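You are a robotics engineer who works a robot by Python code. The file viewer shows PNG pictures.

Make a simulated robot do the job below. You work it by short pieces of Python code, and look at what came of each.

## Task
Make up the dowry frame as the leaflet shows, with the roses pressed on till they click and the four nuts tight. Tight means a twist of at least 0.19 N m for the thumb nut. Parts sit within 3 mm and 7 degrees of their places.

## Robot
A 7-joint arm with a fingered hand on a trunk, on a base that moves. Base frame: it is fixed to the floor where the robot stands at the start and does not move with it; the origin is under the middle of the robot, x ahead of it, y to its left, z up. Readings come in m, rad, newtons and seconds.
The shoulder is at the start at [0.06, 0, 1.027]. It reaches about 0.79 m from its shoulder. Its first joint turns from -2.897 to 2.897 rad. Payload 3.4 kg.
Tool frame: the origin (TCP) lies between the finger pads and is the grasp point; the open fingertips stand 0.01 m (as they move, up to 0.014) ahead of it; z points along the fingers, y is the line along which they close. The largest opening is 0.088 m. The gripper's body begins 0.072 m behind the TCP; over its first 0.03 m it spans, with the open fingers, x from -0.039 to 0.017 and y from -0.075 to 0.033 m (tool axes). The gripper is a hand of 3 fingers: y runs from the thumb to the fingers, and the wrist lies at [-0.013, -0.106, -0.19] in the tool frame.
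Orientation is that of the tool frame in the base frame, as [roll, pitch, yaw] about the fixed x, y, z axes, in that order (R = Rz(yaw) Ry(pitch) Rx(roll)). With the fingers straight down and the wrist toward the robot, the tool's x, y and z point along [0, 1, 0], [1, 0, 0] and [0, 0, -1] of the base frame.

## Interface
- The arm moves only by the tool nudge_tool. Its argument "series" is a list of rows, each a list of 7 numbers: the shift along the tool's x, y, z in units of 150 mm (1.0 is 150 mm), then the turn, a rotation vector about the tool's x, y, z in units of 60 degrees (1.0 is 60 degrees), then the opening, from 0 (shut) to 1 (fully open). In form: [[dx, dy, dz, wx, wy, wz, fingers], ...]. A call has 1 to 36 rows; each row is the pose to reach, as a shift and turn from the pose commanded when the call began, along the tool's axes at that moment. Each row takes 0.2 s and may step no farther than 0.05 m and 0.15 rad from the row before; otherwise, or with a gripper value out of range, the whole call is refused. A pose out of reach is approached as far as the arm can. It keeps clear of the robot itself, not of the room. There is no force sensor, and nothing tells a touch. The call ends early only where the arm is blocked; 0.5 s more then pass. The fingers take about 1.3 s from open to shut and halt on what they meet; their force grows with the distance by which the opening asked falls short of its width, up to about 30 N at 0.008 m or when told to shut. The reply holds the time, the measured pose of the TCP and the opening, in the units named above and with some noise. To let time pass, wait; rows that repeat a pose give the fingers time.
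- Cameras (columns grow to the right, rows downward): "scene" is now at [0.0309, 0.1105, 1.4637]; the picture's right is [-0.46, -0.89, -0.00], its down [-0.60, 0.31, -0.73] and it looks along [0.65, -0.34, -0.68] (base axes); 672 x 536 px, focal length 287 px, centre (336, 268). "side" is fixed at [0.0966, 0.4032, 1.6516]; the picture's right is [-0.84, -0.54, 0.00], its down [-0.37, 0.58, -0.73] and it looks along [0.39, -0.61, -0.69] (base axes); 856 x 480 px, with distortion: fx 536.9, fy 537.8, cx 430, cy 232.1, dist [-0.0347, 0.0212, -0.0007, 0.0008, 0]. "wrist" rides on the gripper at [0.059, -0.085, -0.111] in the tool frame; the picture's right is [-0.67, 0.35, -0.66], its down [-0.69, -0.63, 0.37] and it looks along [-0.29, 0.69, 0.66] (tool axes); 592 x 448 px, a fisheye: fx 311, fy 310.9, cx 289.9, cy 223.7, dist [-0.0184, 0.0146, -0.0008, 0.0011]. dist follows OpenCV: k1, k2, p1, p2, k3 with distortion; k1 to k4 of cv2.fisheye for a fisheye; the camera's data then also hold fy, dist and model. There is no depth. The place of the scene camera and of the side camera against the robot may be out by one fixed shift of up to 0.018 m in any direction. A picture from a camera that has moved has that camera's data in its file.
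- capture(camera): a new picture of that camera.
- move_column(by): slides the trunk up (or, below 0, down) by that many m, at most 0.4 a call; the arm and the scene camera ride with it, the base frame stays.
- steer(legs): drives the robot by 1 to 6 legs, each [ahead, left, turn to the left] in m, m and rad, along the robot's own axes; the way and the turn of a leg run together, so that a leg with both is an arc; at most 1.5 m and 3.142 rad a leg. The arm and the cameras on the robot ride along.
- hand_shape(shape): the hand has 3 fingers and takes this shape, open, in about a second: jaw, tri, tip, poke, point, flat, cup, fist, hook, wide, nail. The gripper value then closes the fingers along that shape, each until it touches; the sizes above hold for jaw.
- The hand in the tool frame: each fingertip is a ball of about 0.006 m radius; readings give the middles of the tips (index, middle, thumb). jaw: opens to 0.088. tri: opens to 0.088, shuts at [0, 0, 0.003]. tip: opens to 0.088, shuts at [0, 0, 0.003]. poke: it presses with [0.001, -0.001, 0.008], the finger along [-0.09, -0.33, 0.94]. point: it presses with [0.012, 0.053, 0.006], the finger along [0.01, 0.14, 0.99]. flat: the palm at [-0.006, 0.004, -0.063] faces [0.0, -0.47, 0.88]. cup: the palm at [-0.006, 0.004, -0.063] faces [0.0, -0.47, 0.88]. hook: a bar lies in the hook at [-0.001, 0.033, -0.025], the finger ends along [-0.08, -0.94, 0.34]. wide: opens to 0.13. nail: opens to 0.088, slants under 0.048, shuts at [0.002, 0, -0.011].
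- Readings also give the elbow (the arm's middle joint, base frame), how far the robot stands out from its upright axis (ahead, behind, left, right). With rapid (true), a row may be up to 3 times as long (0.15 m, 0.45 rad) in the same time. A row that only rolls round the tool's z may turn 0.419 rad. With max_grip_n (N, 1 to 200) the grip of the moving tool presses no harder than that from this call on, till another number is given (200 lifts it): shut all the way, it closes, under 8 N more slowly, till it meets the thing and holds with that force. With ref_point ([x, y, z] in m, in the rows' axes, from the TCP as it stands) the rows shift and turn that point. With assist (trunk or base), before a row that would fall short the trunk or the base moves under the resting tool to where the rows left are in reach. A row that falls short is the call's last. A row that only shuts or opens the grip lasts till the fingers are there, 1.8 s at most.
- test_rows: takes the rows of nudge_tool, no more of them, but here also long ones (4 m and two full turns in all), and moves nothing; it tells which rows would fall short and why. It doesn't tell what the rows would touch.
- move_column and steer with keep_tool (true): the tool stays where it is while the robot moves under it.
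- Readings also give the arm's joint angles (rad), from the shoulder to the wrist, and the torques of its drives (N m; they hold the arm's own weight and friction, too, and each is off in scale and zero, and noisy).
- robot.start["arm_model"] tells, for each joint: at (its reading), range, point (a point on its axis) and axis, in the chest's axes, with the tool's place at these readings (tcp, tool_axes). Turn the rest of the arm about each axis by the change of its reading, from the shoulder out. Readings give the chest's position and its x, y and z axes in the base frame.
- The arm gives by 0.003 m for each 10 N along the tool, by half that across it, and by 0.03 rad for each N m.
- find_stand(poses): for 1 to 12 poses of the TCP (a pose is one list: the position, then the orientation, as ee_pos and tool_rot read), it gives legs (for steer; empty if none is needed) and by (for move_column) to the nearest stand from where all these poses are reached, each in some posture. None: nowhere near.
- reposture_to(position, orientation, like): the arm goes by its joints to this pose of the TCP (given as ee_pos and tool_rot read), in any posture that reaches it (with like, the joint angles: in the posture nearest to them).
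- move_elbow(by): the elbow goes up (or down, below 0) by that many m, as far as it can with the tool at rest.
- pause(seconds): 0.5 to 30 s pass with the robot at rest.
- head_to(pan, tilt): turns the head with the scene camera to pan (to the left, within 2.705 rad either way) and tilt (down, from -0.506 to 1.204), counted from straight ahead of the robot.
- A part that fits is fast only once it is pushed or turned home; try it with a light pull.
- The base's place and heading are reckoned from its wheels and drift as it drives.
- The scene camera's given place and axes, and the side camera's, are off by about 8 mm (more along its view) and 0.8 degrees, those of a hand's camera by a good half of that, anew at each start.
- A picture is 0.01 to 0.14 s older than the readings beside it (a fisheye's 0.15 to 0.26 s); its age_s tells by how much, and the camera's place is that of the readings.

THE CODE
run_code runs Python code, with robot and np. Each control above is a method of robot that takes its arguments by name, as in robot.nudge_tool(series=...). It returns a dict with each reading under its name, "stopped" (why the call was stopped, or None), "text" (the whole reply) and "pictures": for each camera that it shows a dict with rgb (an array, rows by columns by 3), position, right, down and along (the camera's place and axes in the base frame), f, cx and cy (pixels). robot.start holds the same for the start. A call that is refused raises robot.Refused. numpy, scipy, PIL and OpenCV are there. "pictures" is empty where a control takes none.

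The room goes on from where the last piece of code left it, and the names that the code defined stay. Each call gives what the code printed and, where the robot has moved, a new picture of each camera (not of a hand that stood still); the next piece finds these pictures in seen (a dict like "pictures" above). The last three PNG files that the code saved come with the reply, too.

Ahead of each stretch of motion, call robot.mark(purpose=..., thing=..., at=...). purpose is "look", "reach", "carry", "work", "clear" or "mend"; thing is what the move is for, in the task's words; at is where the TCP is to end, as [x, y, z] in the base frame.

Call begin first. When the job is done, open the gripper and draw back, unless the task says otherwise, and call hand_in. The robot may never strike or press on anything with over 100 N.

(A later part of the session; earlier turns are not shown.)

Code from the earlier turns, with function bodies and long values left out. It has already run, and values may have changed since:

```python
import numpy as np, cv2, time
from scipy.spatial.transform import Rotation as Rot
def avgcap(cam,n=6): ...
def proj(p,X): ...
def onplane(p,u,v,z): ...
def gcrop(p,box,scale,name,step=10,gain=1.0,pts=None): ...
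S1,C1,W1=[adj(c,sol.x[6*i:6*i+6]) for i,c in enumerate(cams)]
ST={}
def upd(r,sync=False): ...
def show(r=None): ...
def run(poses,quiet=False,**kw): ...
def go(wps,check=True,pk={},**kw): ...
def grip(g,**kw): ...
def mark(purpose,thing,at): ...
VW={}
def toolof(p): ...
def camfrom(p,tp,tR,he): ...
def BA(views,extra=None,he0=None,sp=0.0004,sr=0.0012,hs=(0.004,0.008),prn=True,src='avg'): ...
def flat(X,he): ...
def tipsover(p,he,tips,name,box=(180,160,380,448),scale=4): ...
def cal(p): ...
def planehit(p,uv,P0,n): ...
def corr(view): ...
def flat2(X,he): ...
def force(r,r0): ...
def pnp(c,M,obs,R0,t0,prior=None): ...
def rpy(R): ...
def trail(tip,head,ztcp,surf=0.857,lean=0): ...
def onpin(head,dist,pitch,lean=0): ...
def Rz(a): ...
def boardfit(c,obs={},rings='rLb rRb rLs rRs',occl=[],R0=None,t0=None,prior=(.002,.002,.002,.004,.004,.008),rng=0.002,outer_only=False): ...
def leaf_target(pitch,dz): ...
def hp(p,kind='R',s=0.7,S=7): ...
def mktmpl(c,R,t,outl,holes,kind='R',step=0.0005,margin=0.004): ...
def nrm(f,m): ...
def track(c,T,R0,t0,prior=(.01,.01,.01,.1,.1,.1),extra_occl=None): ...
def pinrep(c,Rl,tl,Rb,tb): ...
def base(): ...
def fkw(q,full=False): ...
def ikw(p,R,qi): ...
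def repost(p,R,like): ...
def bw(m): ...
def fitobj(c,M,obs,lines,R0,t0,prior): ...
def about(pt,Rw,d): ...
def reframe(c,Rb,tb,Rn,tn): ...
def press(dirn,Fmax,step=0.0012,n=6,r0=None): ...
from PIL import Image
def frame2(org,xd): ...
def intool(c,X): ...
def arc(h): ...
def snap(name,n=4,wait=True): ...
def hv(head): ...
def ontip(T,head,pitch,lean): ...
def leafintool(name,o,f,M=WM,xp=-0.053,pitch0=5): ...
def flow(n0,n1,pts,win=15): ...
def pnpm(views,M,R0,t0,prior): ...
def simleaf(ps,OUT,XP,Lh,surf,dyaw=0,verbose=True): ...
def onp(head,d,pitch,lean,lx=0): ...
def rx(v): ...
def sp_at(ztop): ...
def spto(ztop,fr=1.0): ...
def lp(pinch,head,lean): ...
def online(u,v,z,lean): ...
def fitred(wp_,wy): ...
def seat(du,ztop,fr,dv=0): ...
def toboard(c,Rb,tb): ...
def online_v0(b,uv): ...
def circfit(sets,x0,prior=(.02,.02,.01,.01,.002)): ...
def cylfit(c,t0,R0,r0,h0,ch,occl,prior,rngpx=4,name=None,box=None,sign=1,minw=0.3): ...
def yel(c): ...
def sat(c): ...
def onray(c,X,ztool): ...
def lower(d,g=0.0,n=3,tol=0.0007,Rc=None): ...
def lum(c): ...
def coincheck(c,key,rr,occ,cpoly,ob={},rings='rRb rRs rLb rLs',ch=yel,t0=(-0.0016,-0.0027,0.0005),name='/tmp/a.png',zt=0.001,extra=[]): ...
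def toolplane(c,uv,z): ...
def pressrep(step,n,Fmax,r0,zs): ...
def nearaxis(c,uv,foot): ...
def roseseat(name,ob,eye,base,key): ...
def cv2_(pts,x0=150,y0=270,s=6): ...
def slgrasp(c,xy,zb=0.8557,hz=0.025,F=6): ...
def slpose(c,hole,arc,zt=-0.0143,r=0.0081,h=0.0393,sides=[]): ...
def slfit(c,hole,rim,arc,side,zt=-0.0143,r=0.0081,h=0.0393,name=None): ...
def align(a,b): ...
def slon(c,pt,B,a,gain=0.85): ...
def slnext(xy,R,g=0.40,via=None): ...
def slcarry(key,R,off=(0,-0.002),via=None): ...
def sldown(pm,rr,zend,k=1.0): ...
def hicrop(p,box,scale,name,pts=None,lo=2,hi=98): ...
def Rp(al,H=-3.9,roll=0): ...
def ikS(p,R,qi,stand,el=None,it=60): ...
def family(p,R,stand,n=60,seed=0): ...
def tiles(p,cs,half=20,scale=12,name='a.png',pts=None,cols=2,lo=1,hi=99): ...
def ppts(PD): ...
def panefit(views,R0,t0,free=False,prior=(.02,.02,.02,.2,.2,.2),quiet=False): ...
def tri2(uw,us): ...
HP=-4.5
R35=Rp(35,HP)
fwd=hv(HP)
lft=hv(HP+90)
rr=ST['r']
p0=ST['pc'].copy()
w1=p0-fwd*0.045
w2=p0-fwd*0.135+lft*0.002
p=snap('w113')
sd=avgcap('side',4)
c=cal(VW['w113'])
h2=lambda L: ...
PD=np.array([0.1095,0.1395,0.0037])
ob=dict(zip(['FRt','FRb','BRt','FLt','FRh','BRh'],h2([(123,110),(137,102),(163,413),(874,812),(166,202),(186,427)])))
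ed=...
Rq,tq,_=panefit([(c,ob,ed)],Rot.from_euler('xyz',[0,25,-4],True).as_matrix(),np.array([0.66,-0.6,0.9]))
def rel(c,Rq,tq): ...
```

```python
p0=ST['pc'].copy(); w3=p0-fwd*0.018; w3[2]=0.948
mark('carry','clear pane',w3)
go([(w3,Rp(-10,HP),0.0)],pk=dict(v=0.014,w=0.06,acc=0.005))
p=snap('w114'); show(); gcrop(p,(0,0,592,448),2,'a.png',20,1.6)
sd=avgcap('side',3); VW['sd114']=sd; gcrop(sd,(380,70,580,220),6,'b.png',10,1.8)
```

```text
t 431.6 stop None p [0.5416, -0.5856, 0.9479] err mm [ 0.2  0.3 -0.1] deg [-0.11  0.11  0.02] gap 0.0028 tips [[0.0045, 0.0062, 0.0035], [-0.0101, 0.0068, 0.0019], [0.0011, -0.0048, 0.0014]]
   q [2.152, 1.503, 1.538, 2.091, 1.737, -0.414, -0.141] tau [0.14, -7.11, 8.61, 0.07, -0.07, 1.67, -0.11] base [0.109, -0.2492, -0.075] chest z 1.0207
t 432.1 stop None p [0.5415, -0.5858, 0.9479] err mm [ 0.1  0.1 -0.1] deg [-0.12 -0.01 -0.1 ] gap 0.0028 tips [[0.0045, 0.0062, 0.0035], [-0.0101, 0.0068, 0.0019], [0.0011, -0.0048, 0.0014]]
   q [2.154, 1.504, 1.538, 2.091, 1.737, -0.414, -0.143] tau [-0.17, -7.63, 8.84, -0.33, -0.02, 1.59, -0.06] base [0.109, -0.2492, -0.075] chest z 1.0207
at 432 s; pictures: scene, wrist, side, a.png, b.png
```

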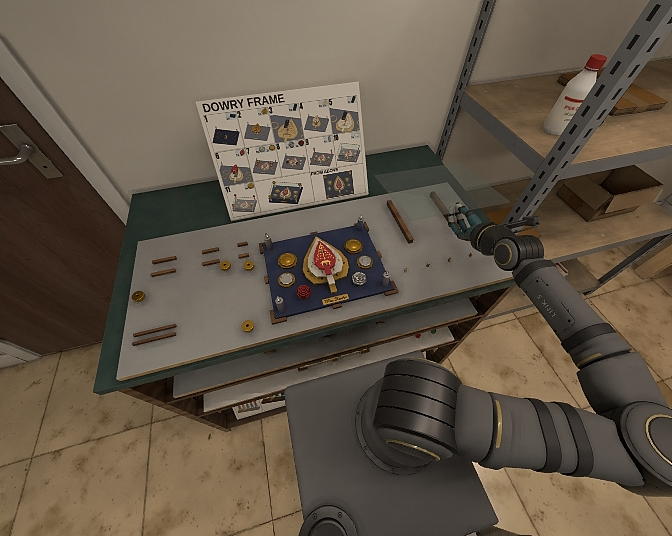

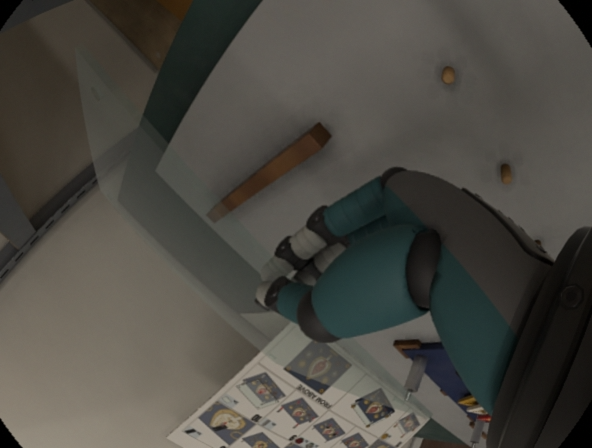

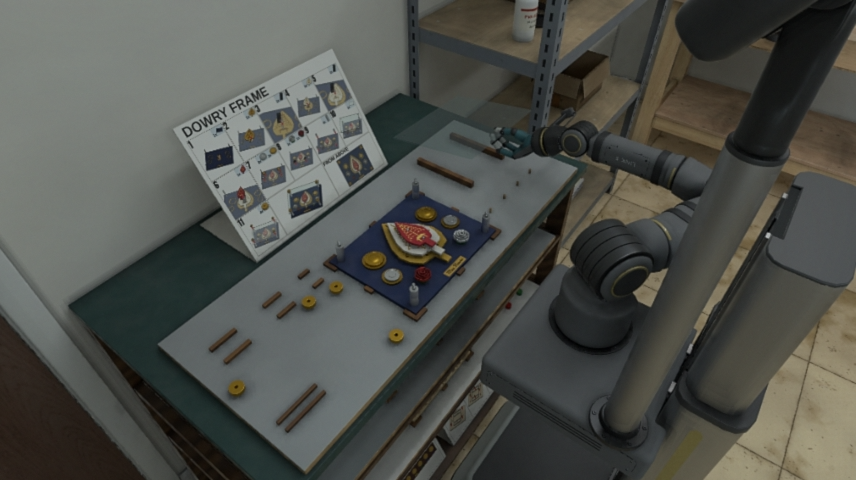

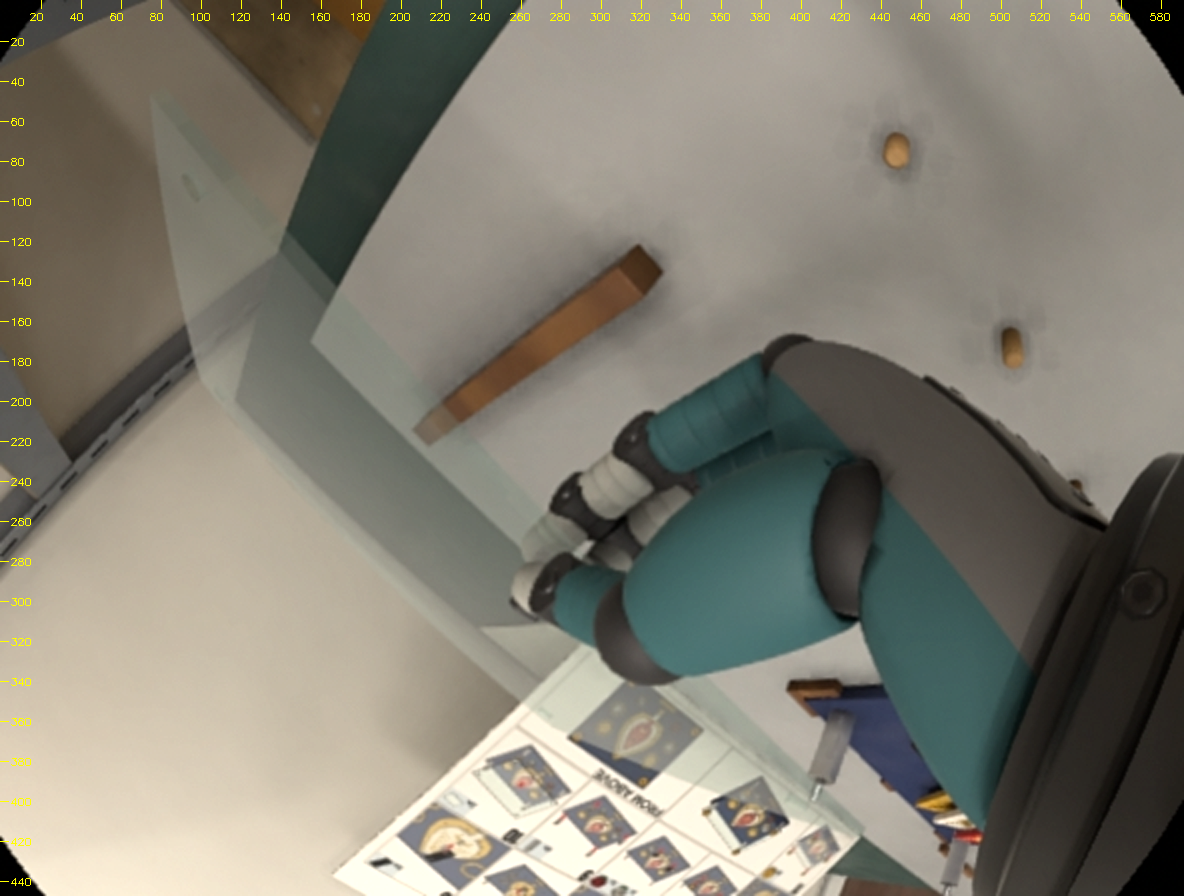

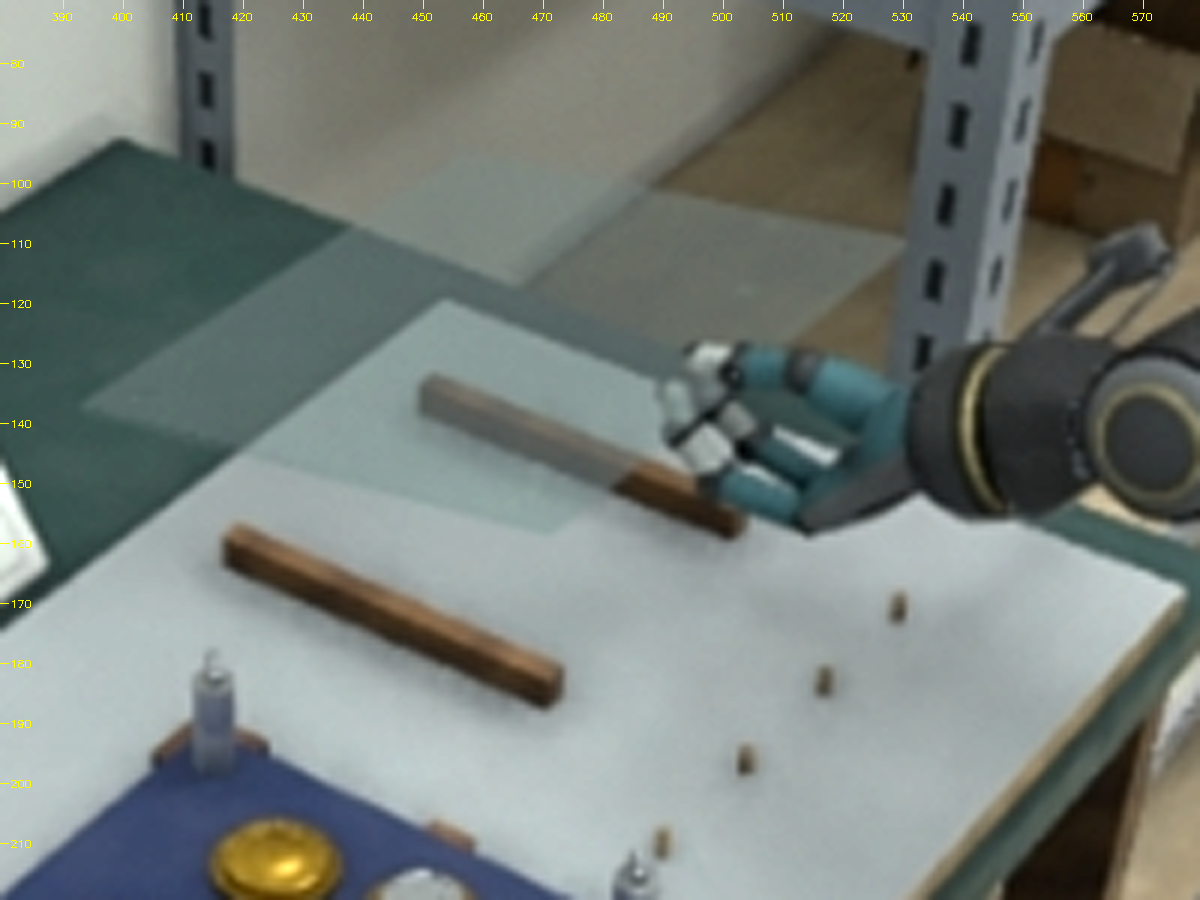

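```python
c=cal(VW['w114'])
SO=np.array([2.9,0.2])
ob=dict(zip(['FRt','FRb','BRt','FLt','FRh','BLh'],h2([(150,97),(165,88),(202,378),(862,835),(190,187),(541,708)])))
ed=[(('FRb','FLb'),h2([(340,283),(400,354),(450,410),(540,512),(780,752)])),(('BRt','BLt'),h2([(300,490),(400,592),(500,683)])),(('FLt','BLt'),h2([(680,783),(760,808)])),(('FRt','BRt'),h2([(165,215),(185,315)]))]
so=lambda L,x0=380,y0=70,s=6:[np.array(u)-SO for u in cv2_(L,x0,y0,s)]
obs_=dict(zip(['BLt','BRt','FLb'],so([(80,407),(458,152),(550,533)])))
Rq,tq,_=panefit([(c,ob,ed)],Rot.from_euler('xyz',[0,8,-3],True).as_matrix(),np.array([0.63,-0.6,0.93])); rel(c,Rq,tq)
Rq,tq,_=panefit([(c,ob,ed),(S1,obs_,[])],Rq,tq); rel(c,Rq,tq)
```

```text
pane centre [ 0.632  -0.5932  0.9321] rpy [ 3.13  8.03 -2.71] dims [109.5 139.5   3.7] res px [ 0.4 -0.6 -0.1 -0.  -0.9 -0.  -1.9  1.3  4.1 -0.4  2.6  1.6 -3.3 -2.1
 -1.6  0.6  0.8 -0.5 -0.   0.3 -2.1 -0.4  0.3 -0.1]
tips in pane frame (from edge, left, above bottom) mm [[21.9, -0.4, -2.8], [21.0, 14.2, -4.7], [16.6, 3.7, 6.8]]
{'FLb': [0.5314, -0.449, 0.955], 'FRb': [0.5161, -0.7272, 0.9399], 'BLb': [0.748, -0.4593, 0.9244], 'BRb': [0.7327, -0.7375, 0.9093]}
pane centre [ 0.6322 -0.5935  0.932 ] rpy [ 3.23  8.   -2.43] dims [109.5 139.5   3.7] res px [ 0.3 -0.5 -0.2  0.  -0.5  0.3 -1.8  1.   3.9 -0.7  2.8  1.8 -3.4 -2.1
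 -1.6  0.7  1.  -0.4  0.   0.3 -2.2 -0.6  0.4  0.2 -0.  -0.8  0.9 -0.1
 -0.2 -0.1]
tips in pane frame (from edge, left, above bottom) mm [[21.6, 0.3, -2.7], [20.9, 14.8, -4.5], [16.4, 4.4, 6.9]]
{'FLb': [0.5309, -0.4498, 0.955], 'FRb': [0.5169, -0.728, 0.9394], 'BLb': [0.7476, -0.459, 0.9245], 'BRb': [0.7336, -0.7372, 0.9089]}
at 432 s; pictures: none, as the robot has not moved
```

```python
Pb=np.array([[x,y,z] for x in (-0.17,-0.39) for y in (-0.5,-0.23,0.06) for z in (0,0.3)])
print(np.round(proj(S1,Pb)))
print([k for k in VW if not k.startswith('w')], robot.start['pictures'].keys())
```

```text
[[664. 487.]
 [699. 441.]
 [637. 574.]
 [672. 538.]
 [600. 694.]
 [634. 675.]
 [742. 529.]
 [792. 488.]
 [723. 628.]
 [777. 598.]
 [699. 767.]
 [758. 763.]]
['sd109', 'sc109', 'sd110', 'sd113', 'sd114'] dict_keys(['scene', 'wrist', 'side'])
at 432 s; pictures: none, as the robot has not moved
```

```python
mark('look','floor behind the base',ST['p'])
r=robot.head_to(pan=2.3,tilt=1.05); upd(r)
sc=robot.capture(camera='scene')['pictures']['scene']
Pb=np.array([[x,y,0] for x in (-0.17,-0.39) for y in (-0.5,-0.23,0.06)])
gcrop(sc,(0,0,672,536),2,'a.png',50,1.2,pts=proj(sc,Pb))
```

```text
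at 435 s; pictures: scene, wrist, side, a.png
```

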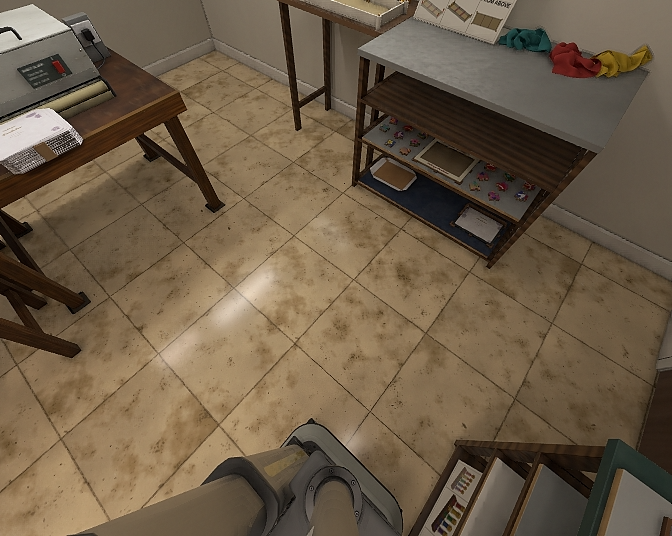

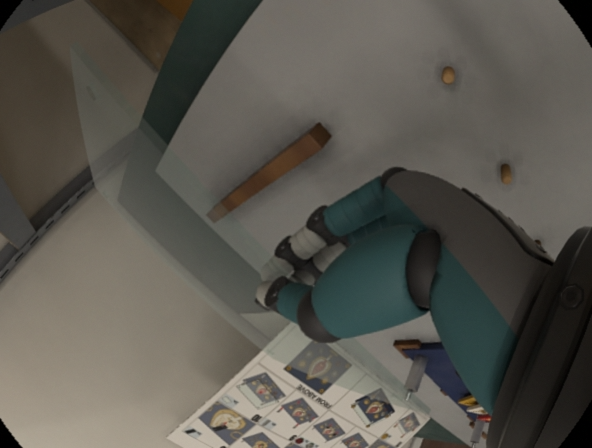

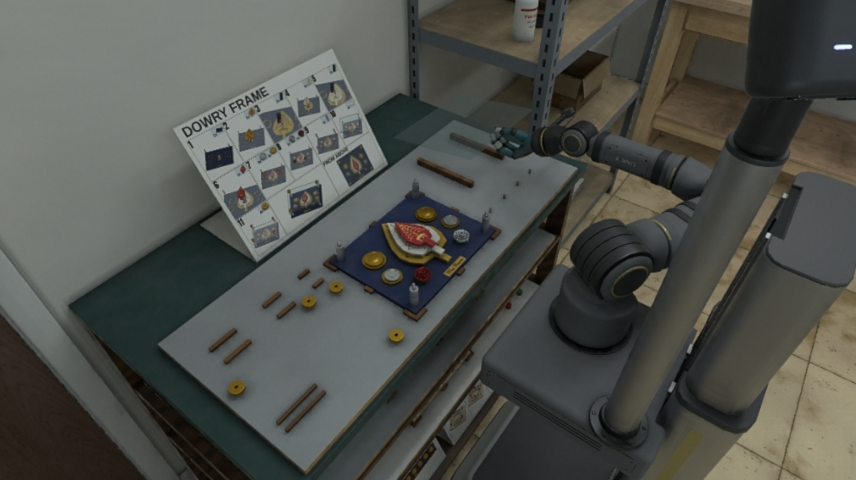

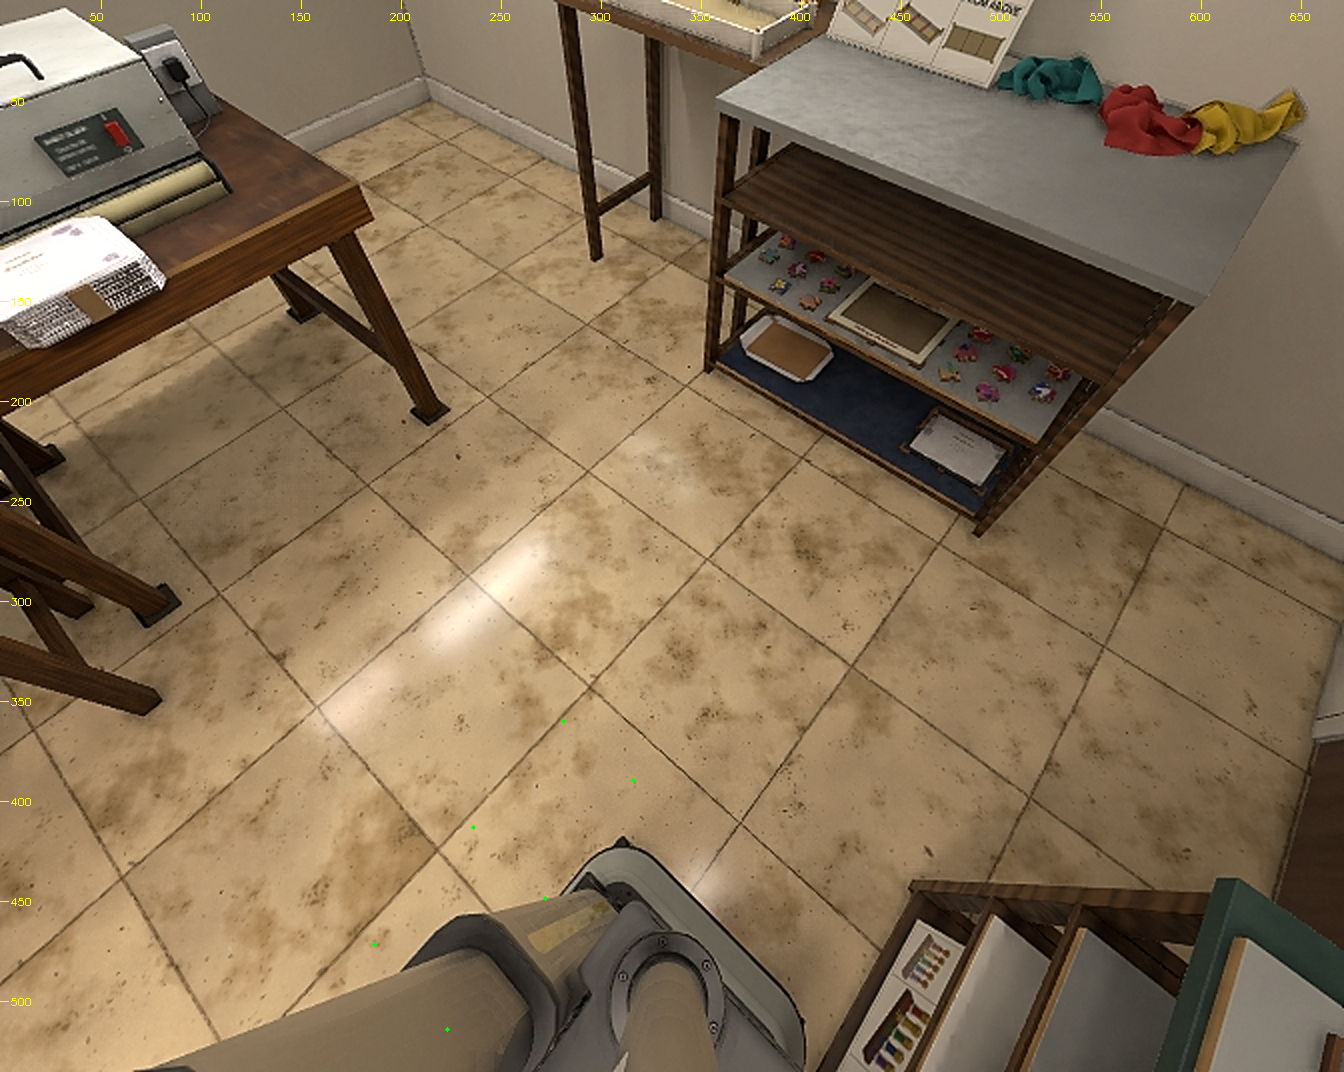

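```python
p=dict(seen['wrist']); p['ee']=(ST['p'].copy(),ST['R'].copy()); VW['w115']=p
ims=[]
for n in ('w114','w115'):
    tiles(VW[n],[(82,62),(108,192),(270,355),(420,408),(262,262)],half=26,scale=5,name='_u.png',cols=5); ims.append(Image.open('_u.png').copy())
im=Image.new('RGB',(1300,520)); im.paste(ims[0],(0,0)); im.paste(ims[1],(0,260)); import os; os.remove('_u.png'); im.save('a.png')
gcrop(p,(0,0,592,448),2,'b.png',20,1.6)
print(ST['r']['fingertips'],ST['r']['t'])
```

```text
[[0.0045, 0.0062, 0.0035], [-0.0087, 0.008, 0.0017], [0.0011, -0.0048, 0.0014]] 434.8
at 435 s; pictures: a.png, b.png
```

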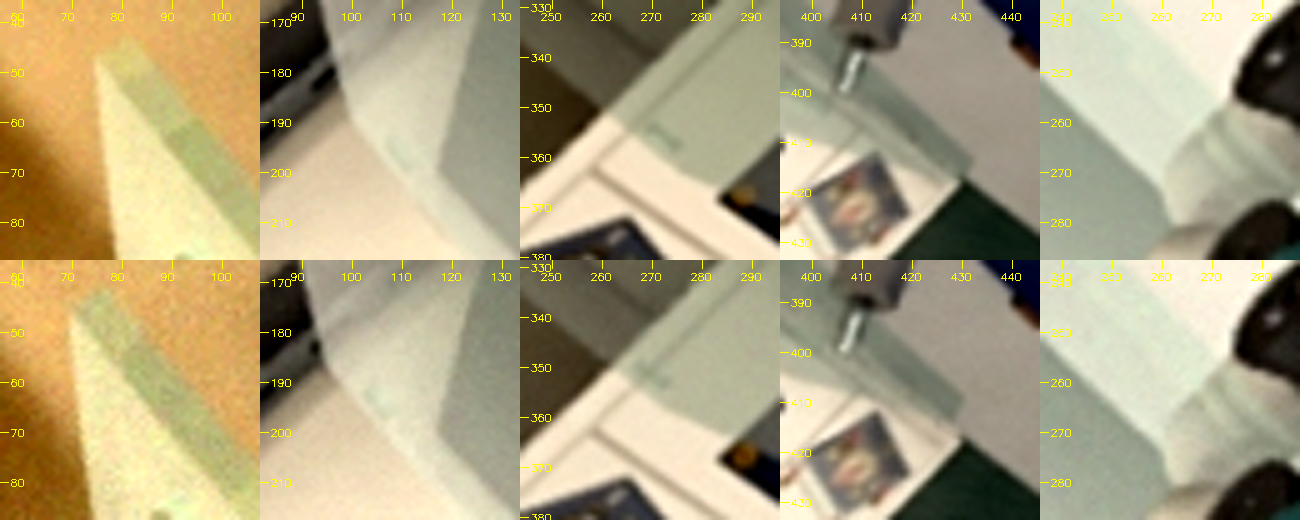

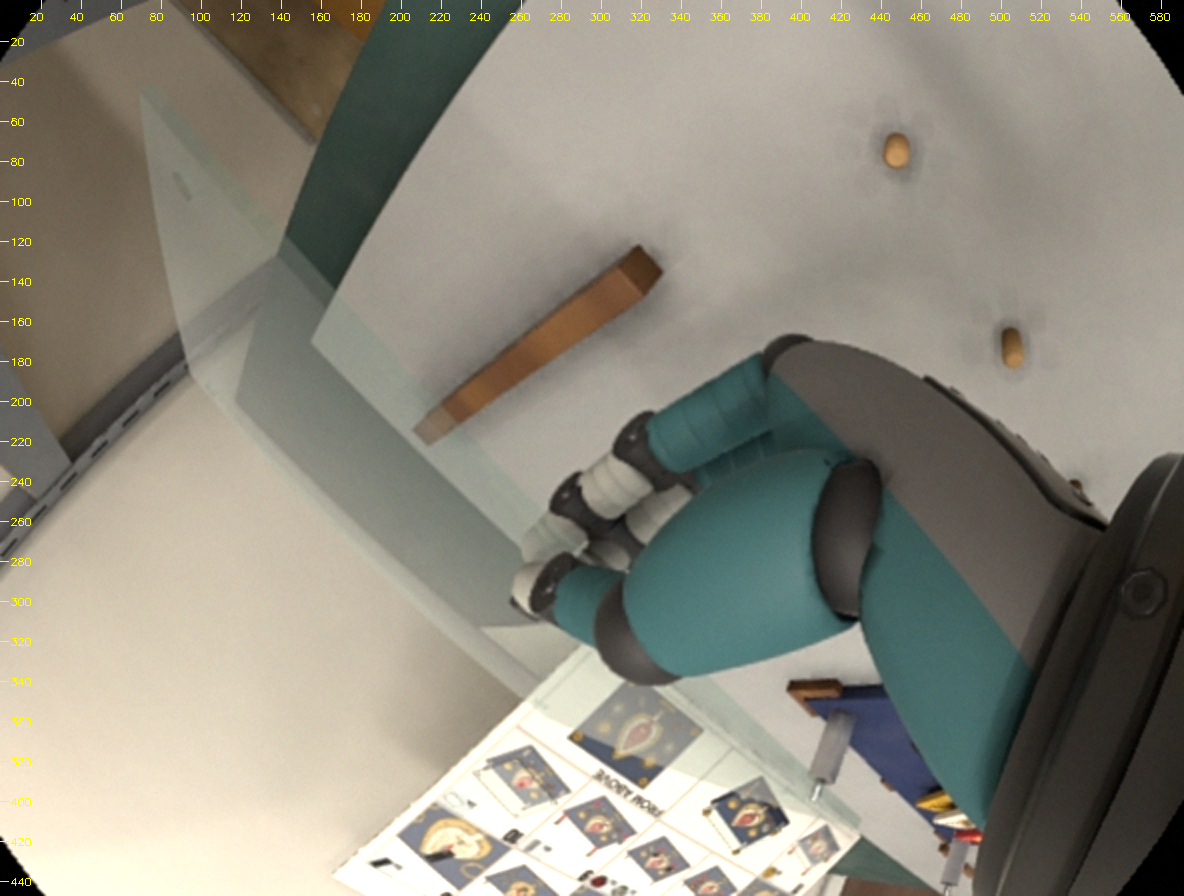

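```python
M=ppts(PD); dd=dict(FRt=(-4.6,-3.0),FRh=(-4.5,-0.8),BRt=(-4.5,-3.5),BLh=(-2.5,-4.0),FLt=(-1.8,-4.6))
ob={k:proj(c,Rq@M[k]+tq)+np.array(v) for k,v in dd.items()}
R5,t5,_=panefit([(c,ob,[])],Rq,tq); rel(c,R5,t5)
```

```text
pane centre [ 0.6317 -0.596   0.9317] rpy [ 2.02  8.11 -3.8 ] dims [109.5 139.5   3.7] res px [-0.2  0.4  0.5 -1.1 -0.1  0.4 -0.1 -0.4  0.   0.2]
tips in pane frame (from edge, left, above bottom) mm [[21.9, 0.8, -2.5], [21.0, 13.9, -5.3], [16.6, 4.6, 7.1]]
{'FLb': [0.5335, -0.4498, 0.952], 'FRb': [0.5136, -0.7279, 0.9422], 'BLb': [0.7498, -0.4641, 0.9211], 'BRb': [0.73, -0.7423, 0.9113]}
at 435 s; pictures: none, as the robot has not moved
```

```python
mark('carry','clear pane',ST['pc']+[0,0.012,0.006])
Rcar=Rp(-11,HP+0.5,roll=-2.2)
go([(ST['pc']+[0,0.012,0.006],Rcar,0.0)],pk=dict(v=0.012,w=0.04,acc=0.006))
r=robot.steer(legs=[[-0.20,0,0]],keep_tool=True); upd(r,True); show(); print(r['stopped'])
r=robot.head_to(pan=-0.2,tilt=0.8); upd(r)
p=snap('w116',n=2,wait=False); gcrop(p,(0,0,592,448),2,'a.png',20,1.6)
sd=avgcap('side',2); VW['sd116']=sd; gcrop(sd,(380,70,580,220),6,'b.png',10,1.8)
```

```text
t 435.9 stop None p [0.5409, -0.5745, 0.9551] err mm [-0.5 -0.6  1.1] deg [ 0.15  0.17 -0.09] gap 0.003 tips [[0.0045, 0.0062, 0.0035], [-0.0087, 0.0071, 0.0023], [0.0012, -0.004, 0.0014]]
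   q [2.166, 1.494, 1.538, 2.138, 1.656, -0.387, -0.084] tau [0.18, -7.48, 8.43, 0.01, -0.13, 1.7, -0.06] base [0.109, -0.2492, -0.075] chest z 1.0227
t 440.6 stop None p [0.5371, -0.5754, 0.9551] err mm [0. 0. 0.] deg [0. 0. 0.] gap 0.003 tips [[0.0054, 0.0086, 0.0028], [-0.01, 0.0086, 0.0033], [0.0012, -0.004, 0.0014]]
   q [1.388, 1.489, 1.484, 1.412, 1.59, -0.382, 0.042] tau [-0.3, -12.1, 9.24, -0.8, -0.14, 1.64, -0.08] base [-0.094, -0.2313, -0.08] chest z 1.0217
None
at 443 s; pictures: scene, wrist, side, a.png, b.png
```

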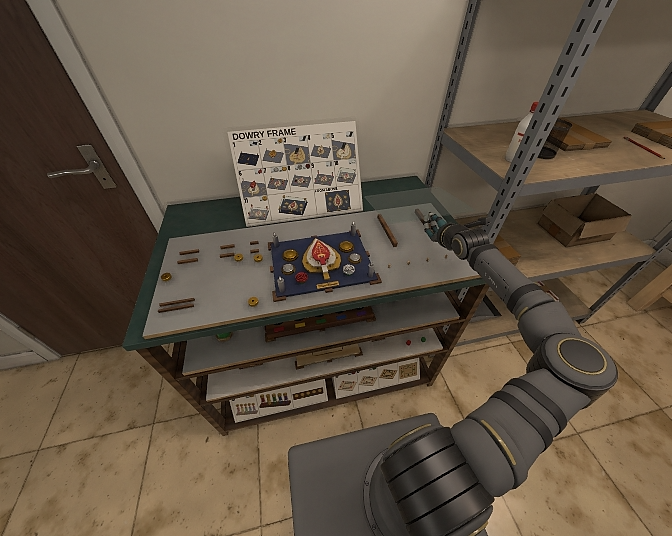

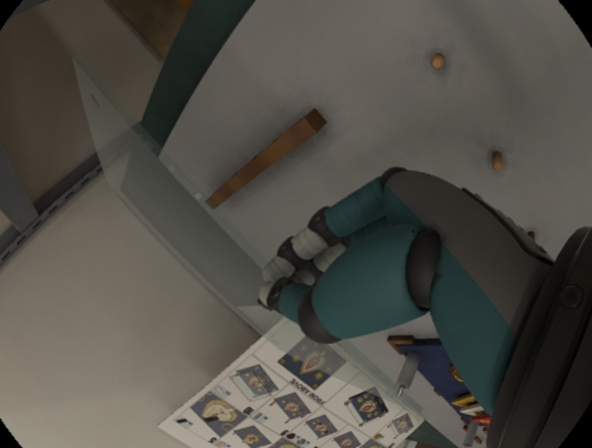

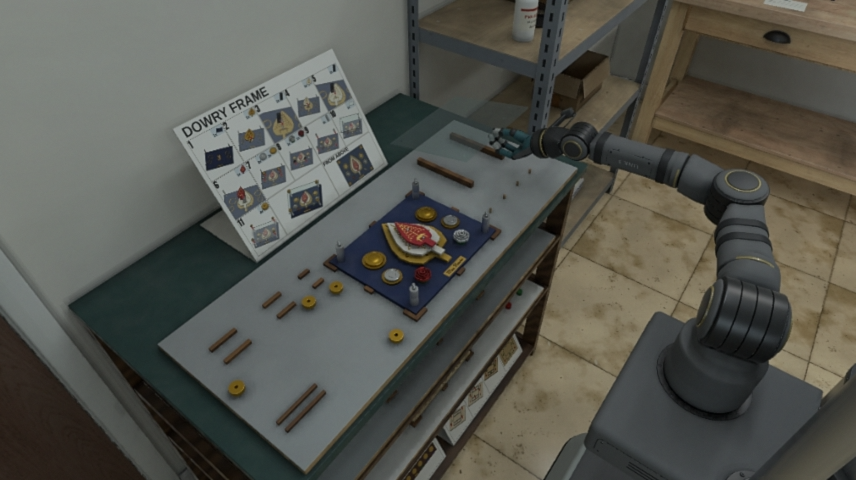

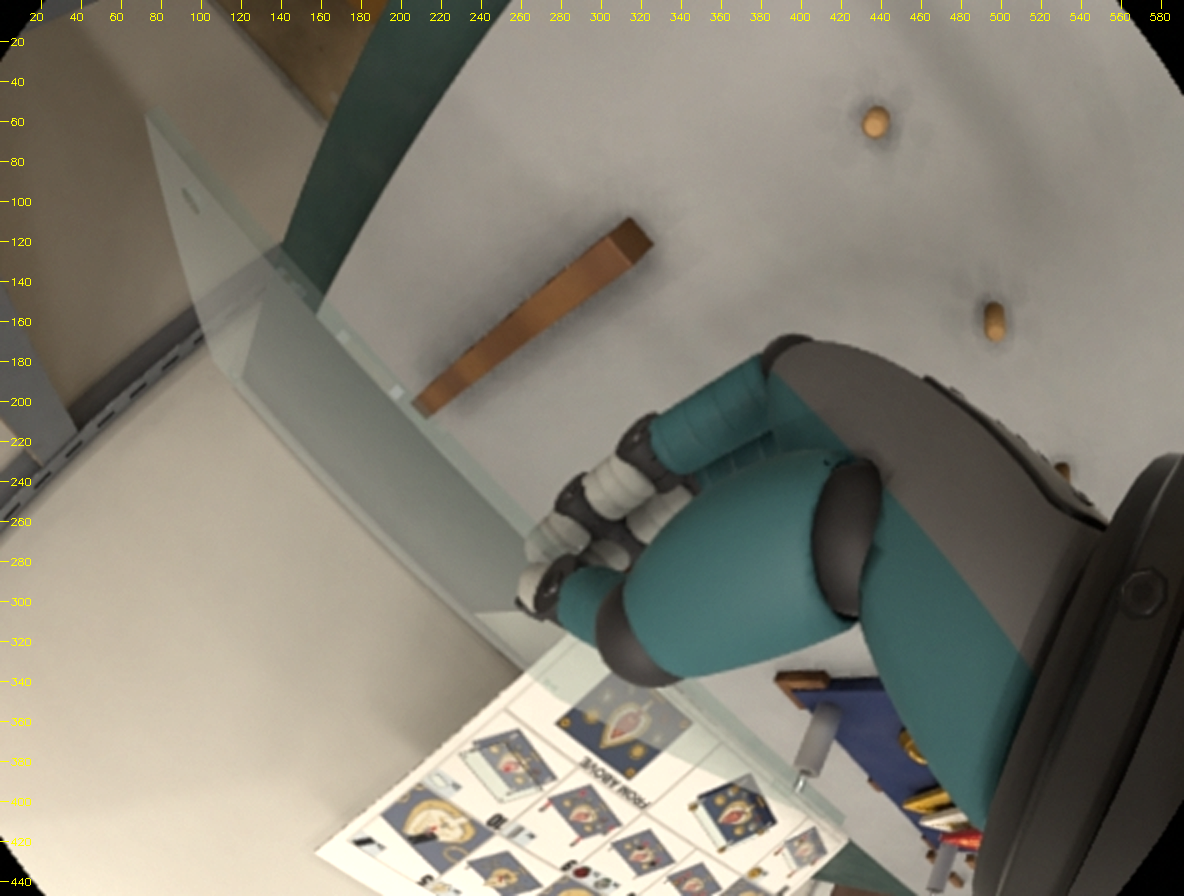

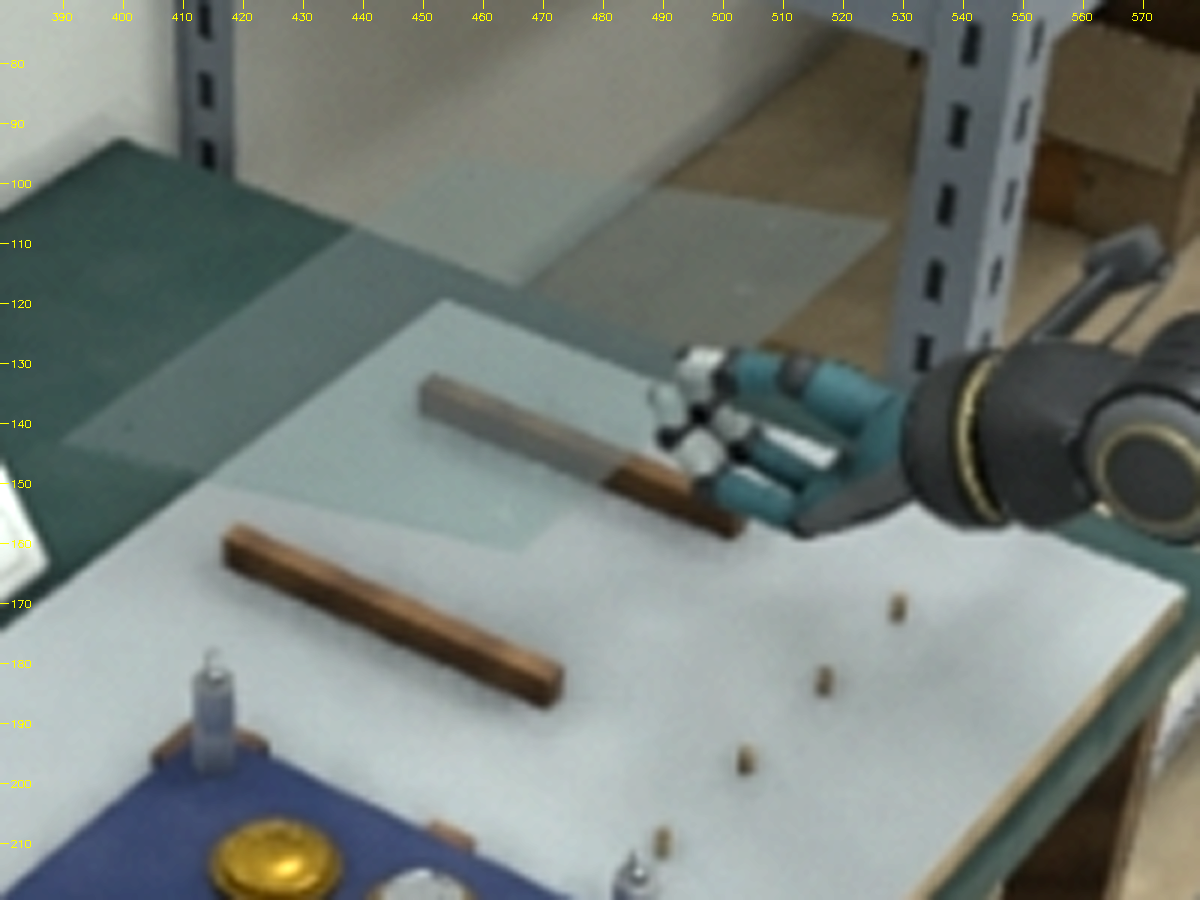

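```python
c14=cal(VW['w114']); c=cal(VW['w116'])
ob=dict(zip(['FRt','FRb','BRt','FLb','FRh','BLh'],h2([(145,117),(158,106),(213,360),(847,820),(191,201),(550,685)])))
ed=[(('FRb','FLb'),h2([(290,262),(400,383),(500,488),(780,752)])),(('BRt','BLt'),h2([(300,464),(400,564),(500,654)])),(('FLt','BLt'),h2([(640,737),(760,795)])),(('FRt','BRt'),h2([(170,220),(195,305)]))]
Rq,tq,_=panefit([(c,ob,ed)],Rq,tq); rel(c,Rq,tq)
obs_=dict(zip(['BLt','FRt','FLb'],so([(60,443),(893,219),(522,550)])))
M=ppts(PD); print({k:np.round(proj(S1,Rq@M[k]+tq)-u,1) for k,u in obs_.items()})
A=[((662,271),(653,244),0.871),((639,244),(630,217),0.8557),((429,445),(428,419),0.871),((896,146),(876,118),0.866),((1012,338),(993,312),0.866),((816,794),(798,788),0.917)]
for u0,u1,z in A:
    a0=onplane(c14,*h2([u0])[0],z); a1=onplane(c,*h2([u1])[0],z); print(np.round(a0,4),np.round((a1-a0)*1e3,1))
```

```text
pane centre [ 0.633  -0.5834  0.9339] rpy [-0.14 10.75 -3.92] dims [109.5 139.5   3.7] res px [-0.2 -0.5  0.1  0.5 -0.7  0.8 -0.1 -0.8  3.1 -0.2  0.4  0.4  0.2  0.
  0.  -2.4  1.4  1.4  1.1  1.7  0.1 -0.7 -1. ]
tips in pane frame (from edge, left, above bottom) mm [[16.0, -2.1, -3.9], [17.8, 11.8, -5.5], [10.3, 1.8, 5.2]]
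{'FLb': [0.5351, -0.4368, 0.954], 'FRb': [0.5162, -0.7152, 0.9546], 'BLb': [0.7498, -0.4515, 0.9131], 'BRb': [0.7309, -0.7299, 0.9138]}
{'BLt': array([ 0.9, -1.5]), 'FRt': array([ 0.2, -0.2]), 'FLb': array([-0.2, -0.2])}
[ 0.5173 -0.6131  0.871 ] [-0.8  0.8  0. ]
[ 0.5279 -0.6217  0.8557] [-0.7 -0.8  0. ]
[ 0.6861 -0.6213  0.871 ] [-0.6 -0.2  0. ]
[ 0.4472 -0.6028  0.866 ] [-1.5  0.   0. ]
[ 0.4501 -0.5468  0.866 ] [-0.9  0.3  0. ]
[ 0.6164 -0.3708  0.917 ] [4.3 5.5 0. ]
at 443 s; pictures: none, as the robot has not moved
```

```python
M=ppts(PD); PP=np.array([proj(c,Rq@v+tq) for v in M.values()])
tiles(c,[(82,75),(112,185),(275,343),(413,402),(262,265),(200,198)],half=26,scale=8,name='a.png',cols=3,pts=PP)
```

```text
at 443 s; pictures: a.png
```

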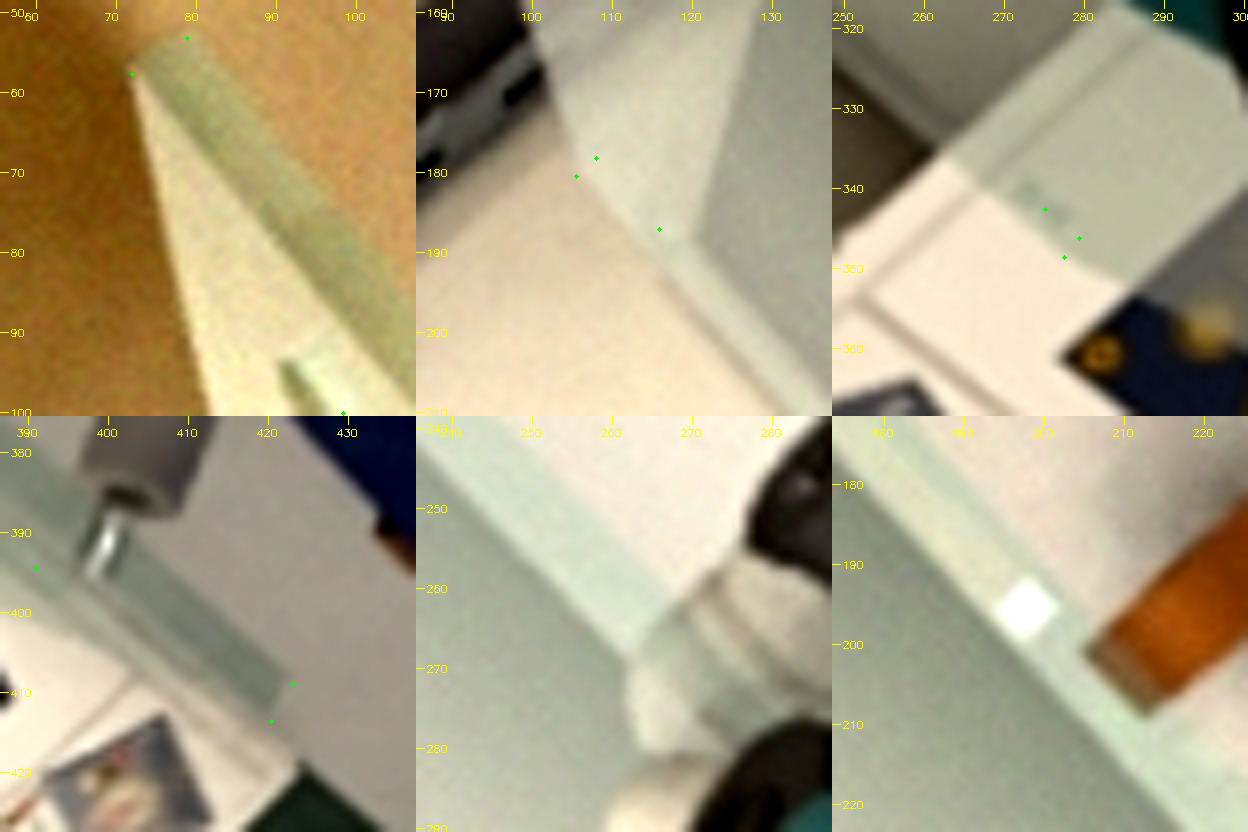

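```python
Hh=-3.9; fwd=hv(Hh); lft=hv(Hh+90); p0=ST['pc'].copy()
def along(x,z): q=p0-fwd*(p0[0]-x)/fwd[0]; q[2]=z; return q
wE=along(0.333,0.940)
mark('mend','clear pane',wE)
go([(along(0.49,0.945),Rp(6,Hh,-1.5),0.0),(along(0.40,0.940),Rp(8,Hh,-1),0.0),(along(0.36,0.940),Rp(5,Hh,-1),0.0),(wE,Rp(8,Hh,-1),0.0,0.008)],pk=dict(v=0.024,w=0.08,acc=0.008,blend=0.02))
p=snap('w117',n=2); gcrop(p,(0,0,592,448),2,'a.png',20,1.6)
sd=avgcap('side',3); VW['sd117']=sd; gcrop(sd,(440,90,640,240),6,'b.png',10,1.8); show()
```

```text
t 446.8 stop None p [0.3326, -0.5592, 0.9389] err mm [-0.4  2.3 -1.1] deg [-0.03  0.04 -0.12] gap 0.003 tips [[0.0041, 0.0082, 0.0026], [-0.0079, 0.0085, 0.0029], [-0.0001, -0.0015, -0.0007]]
   q [2.065, 1.342, 1.611, 2.046, 1.805, -0.717, -0.042] tau [-0.01, -7.98, 8.27, -1.19, 0.01, 0.98, 0.0] base [-0.0938, -0.2313, -0.08] chest z 1.024
t 447.3 stop None p [0.3326, -0.5592, 0.9389] err mm [-0.4  2.3 -1.1] deg [-0.02  0.15 -0.12] gap 0.003 tips [[0.0041, 0.0082, 0.0026], [-0.0079, 0.0085, 0.0029], [-0.0001, -0.0015, -0.0007]]
   q [2.063, 1.342, 1.611, 2.046, 1.805, -0.719, -0.042] tau [-0.11, -7.41, 8.03, -1.37, -0.07, 1.09, -0.01] base [-0.0938, -0.2313, -0.08] chest z 1.024
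at 447 s; pictures: scene, wrist, side, a.png, b.png
```

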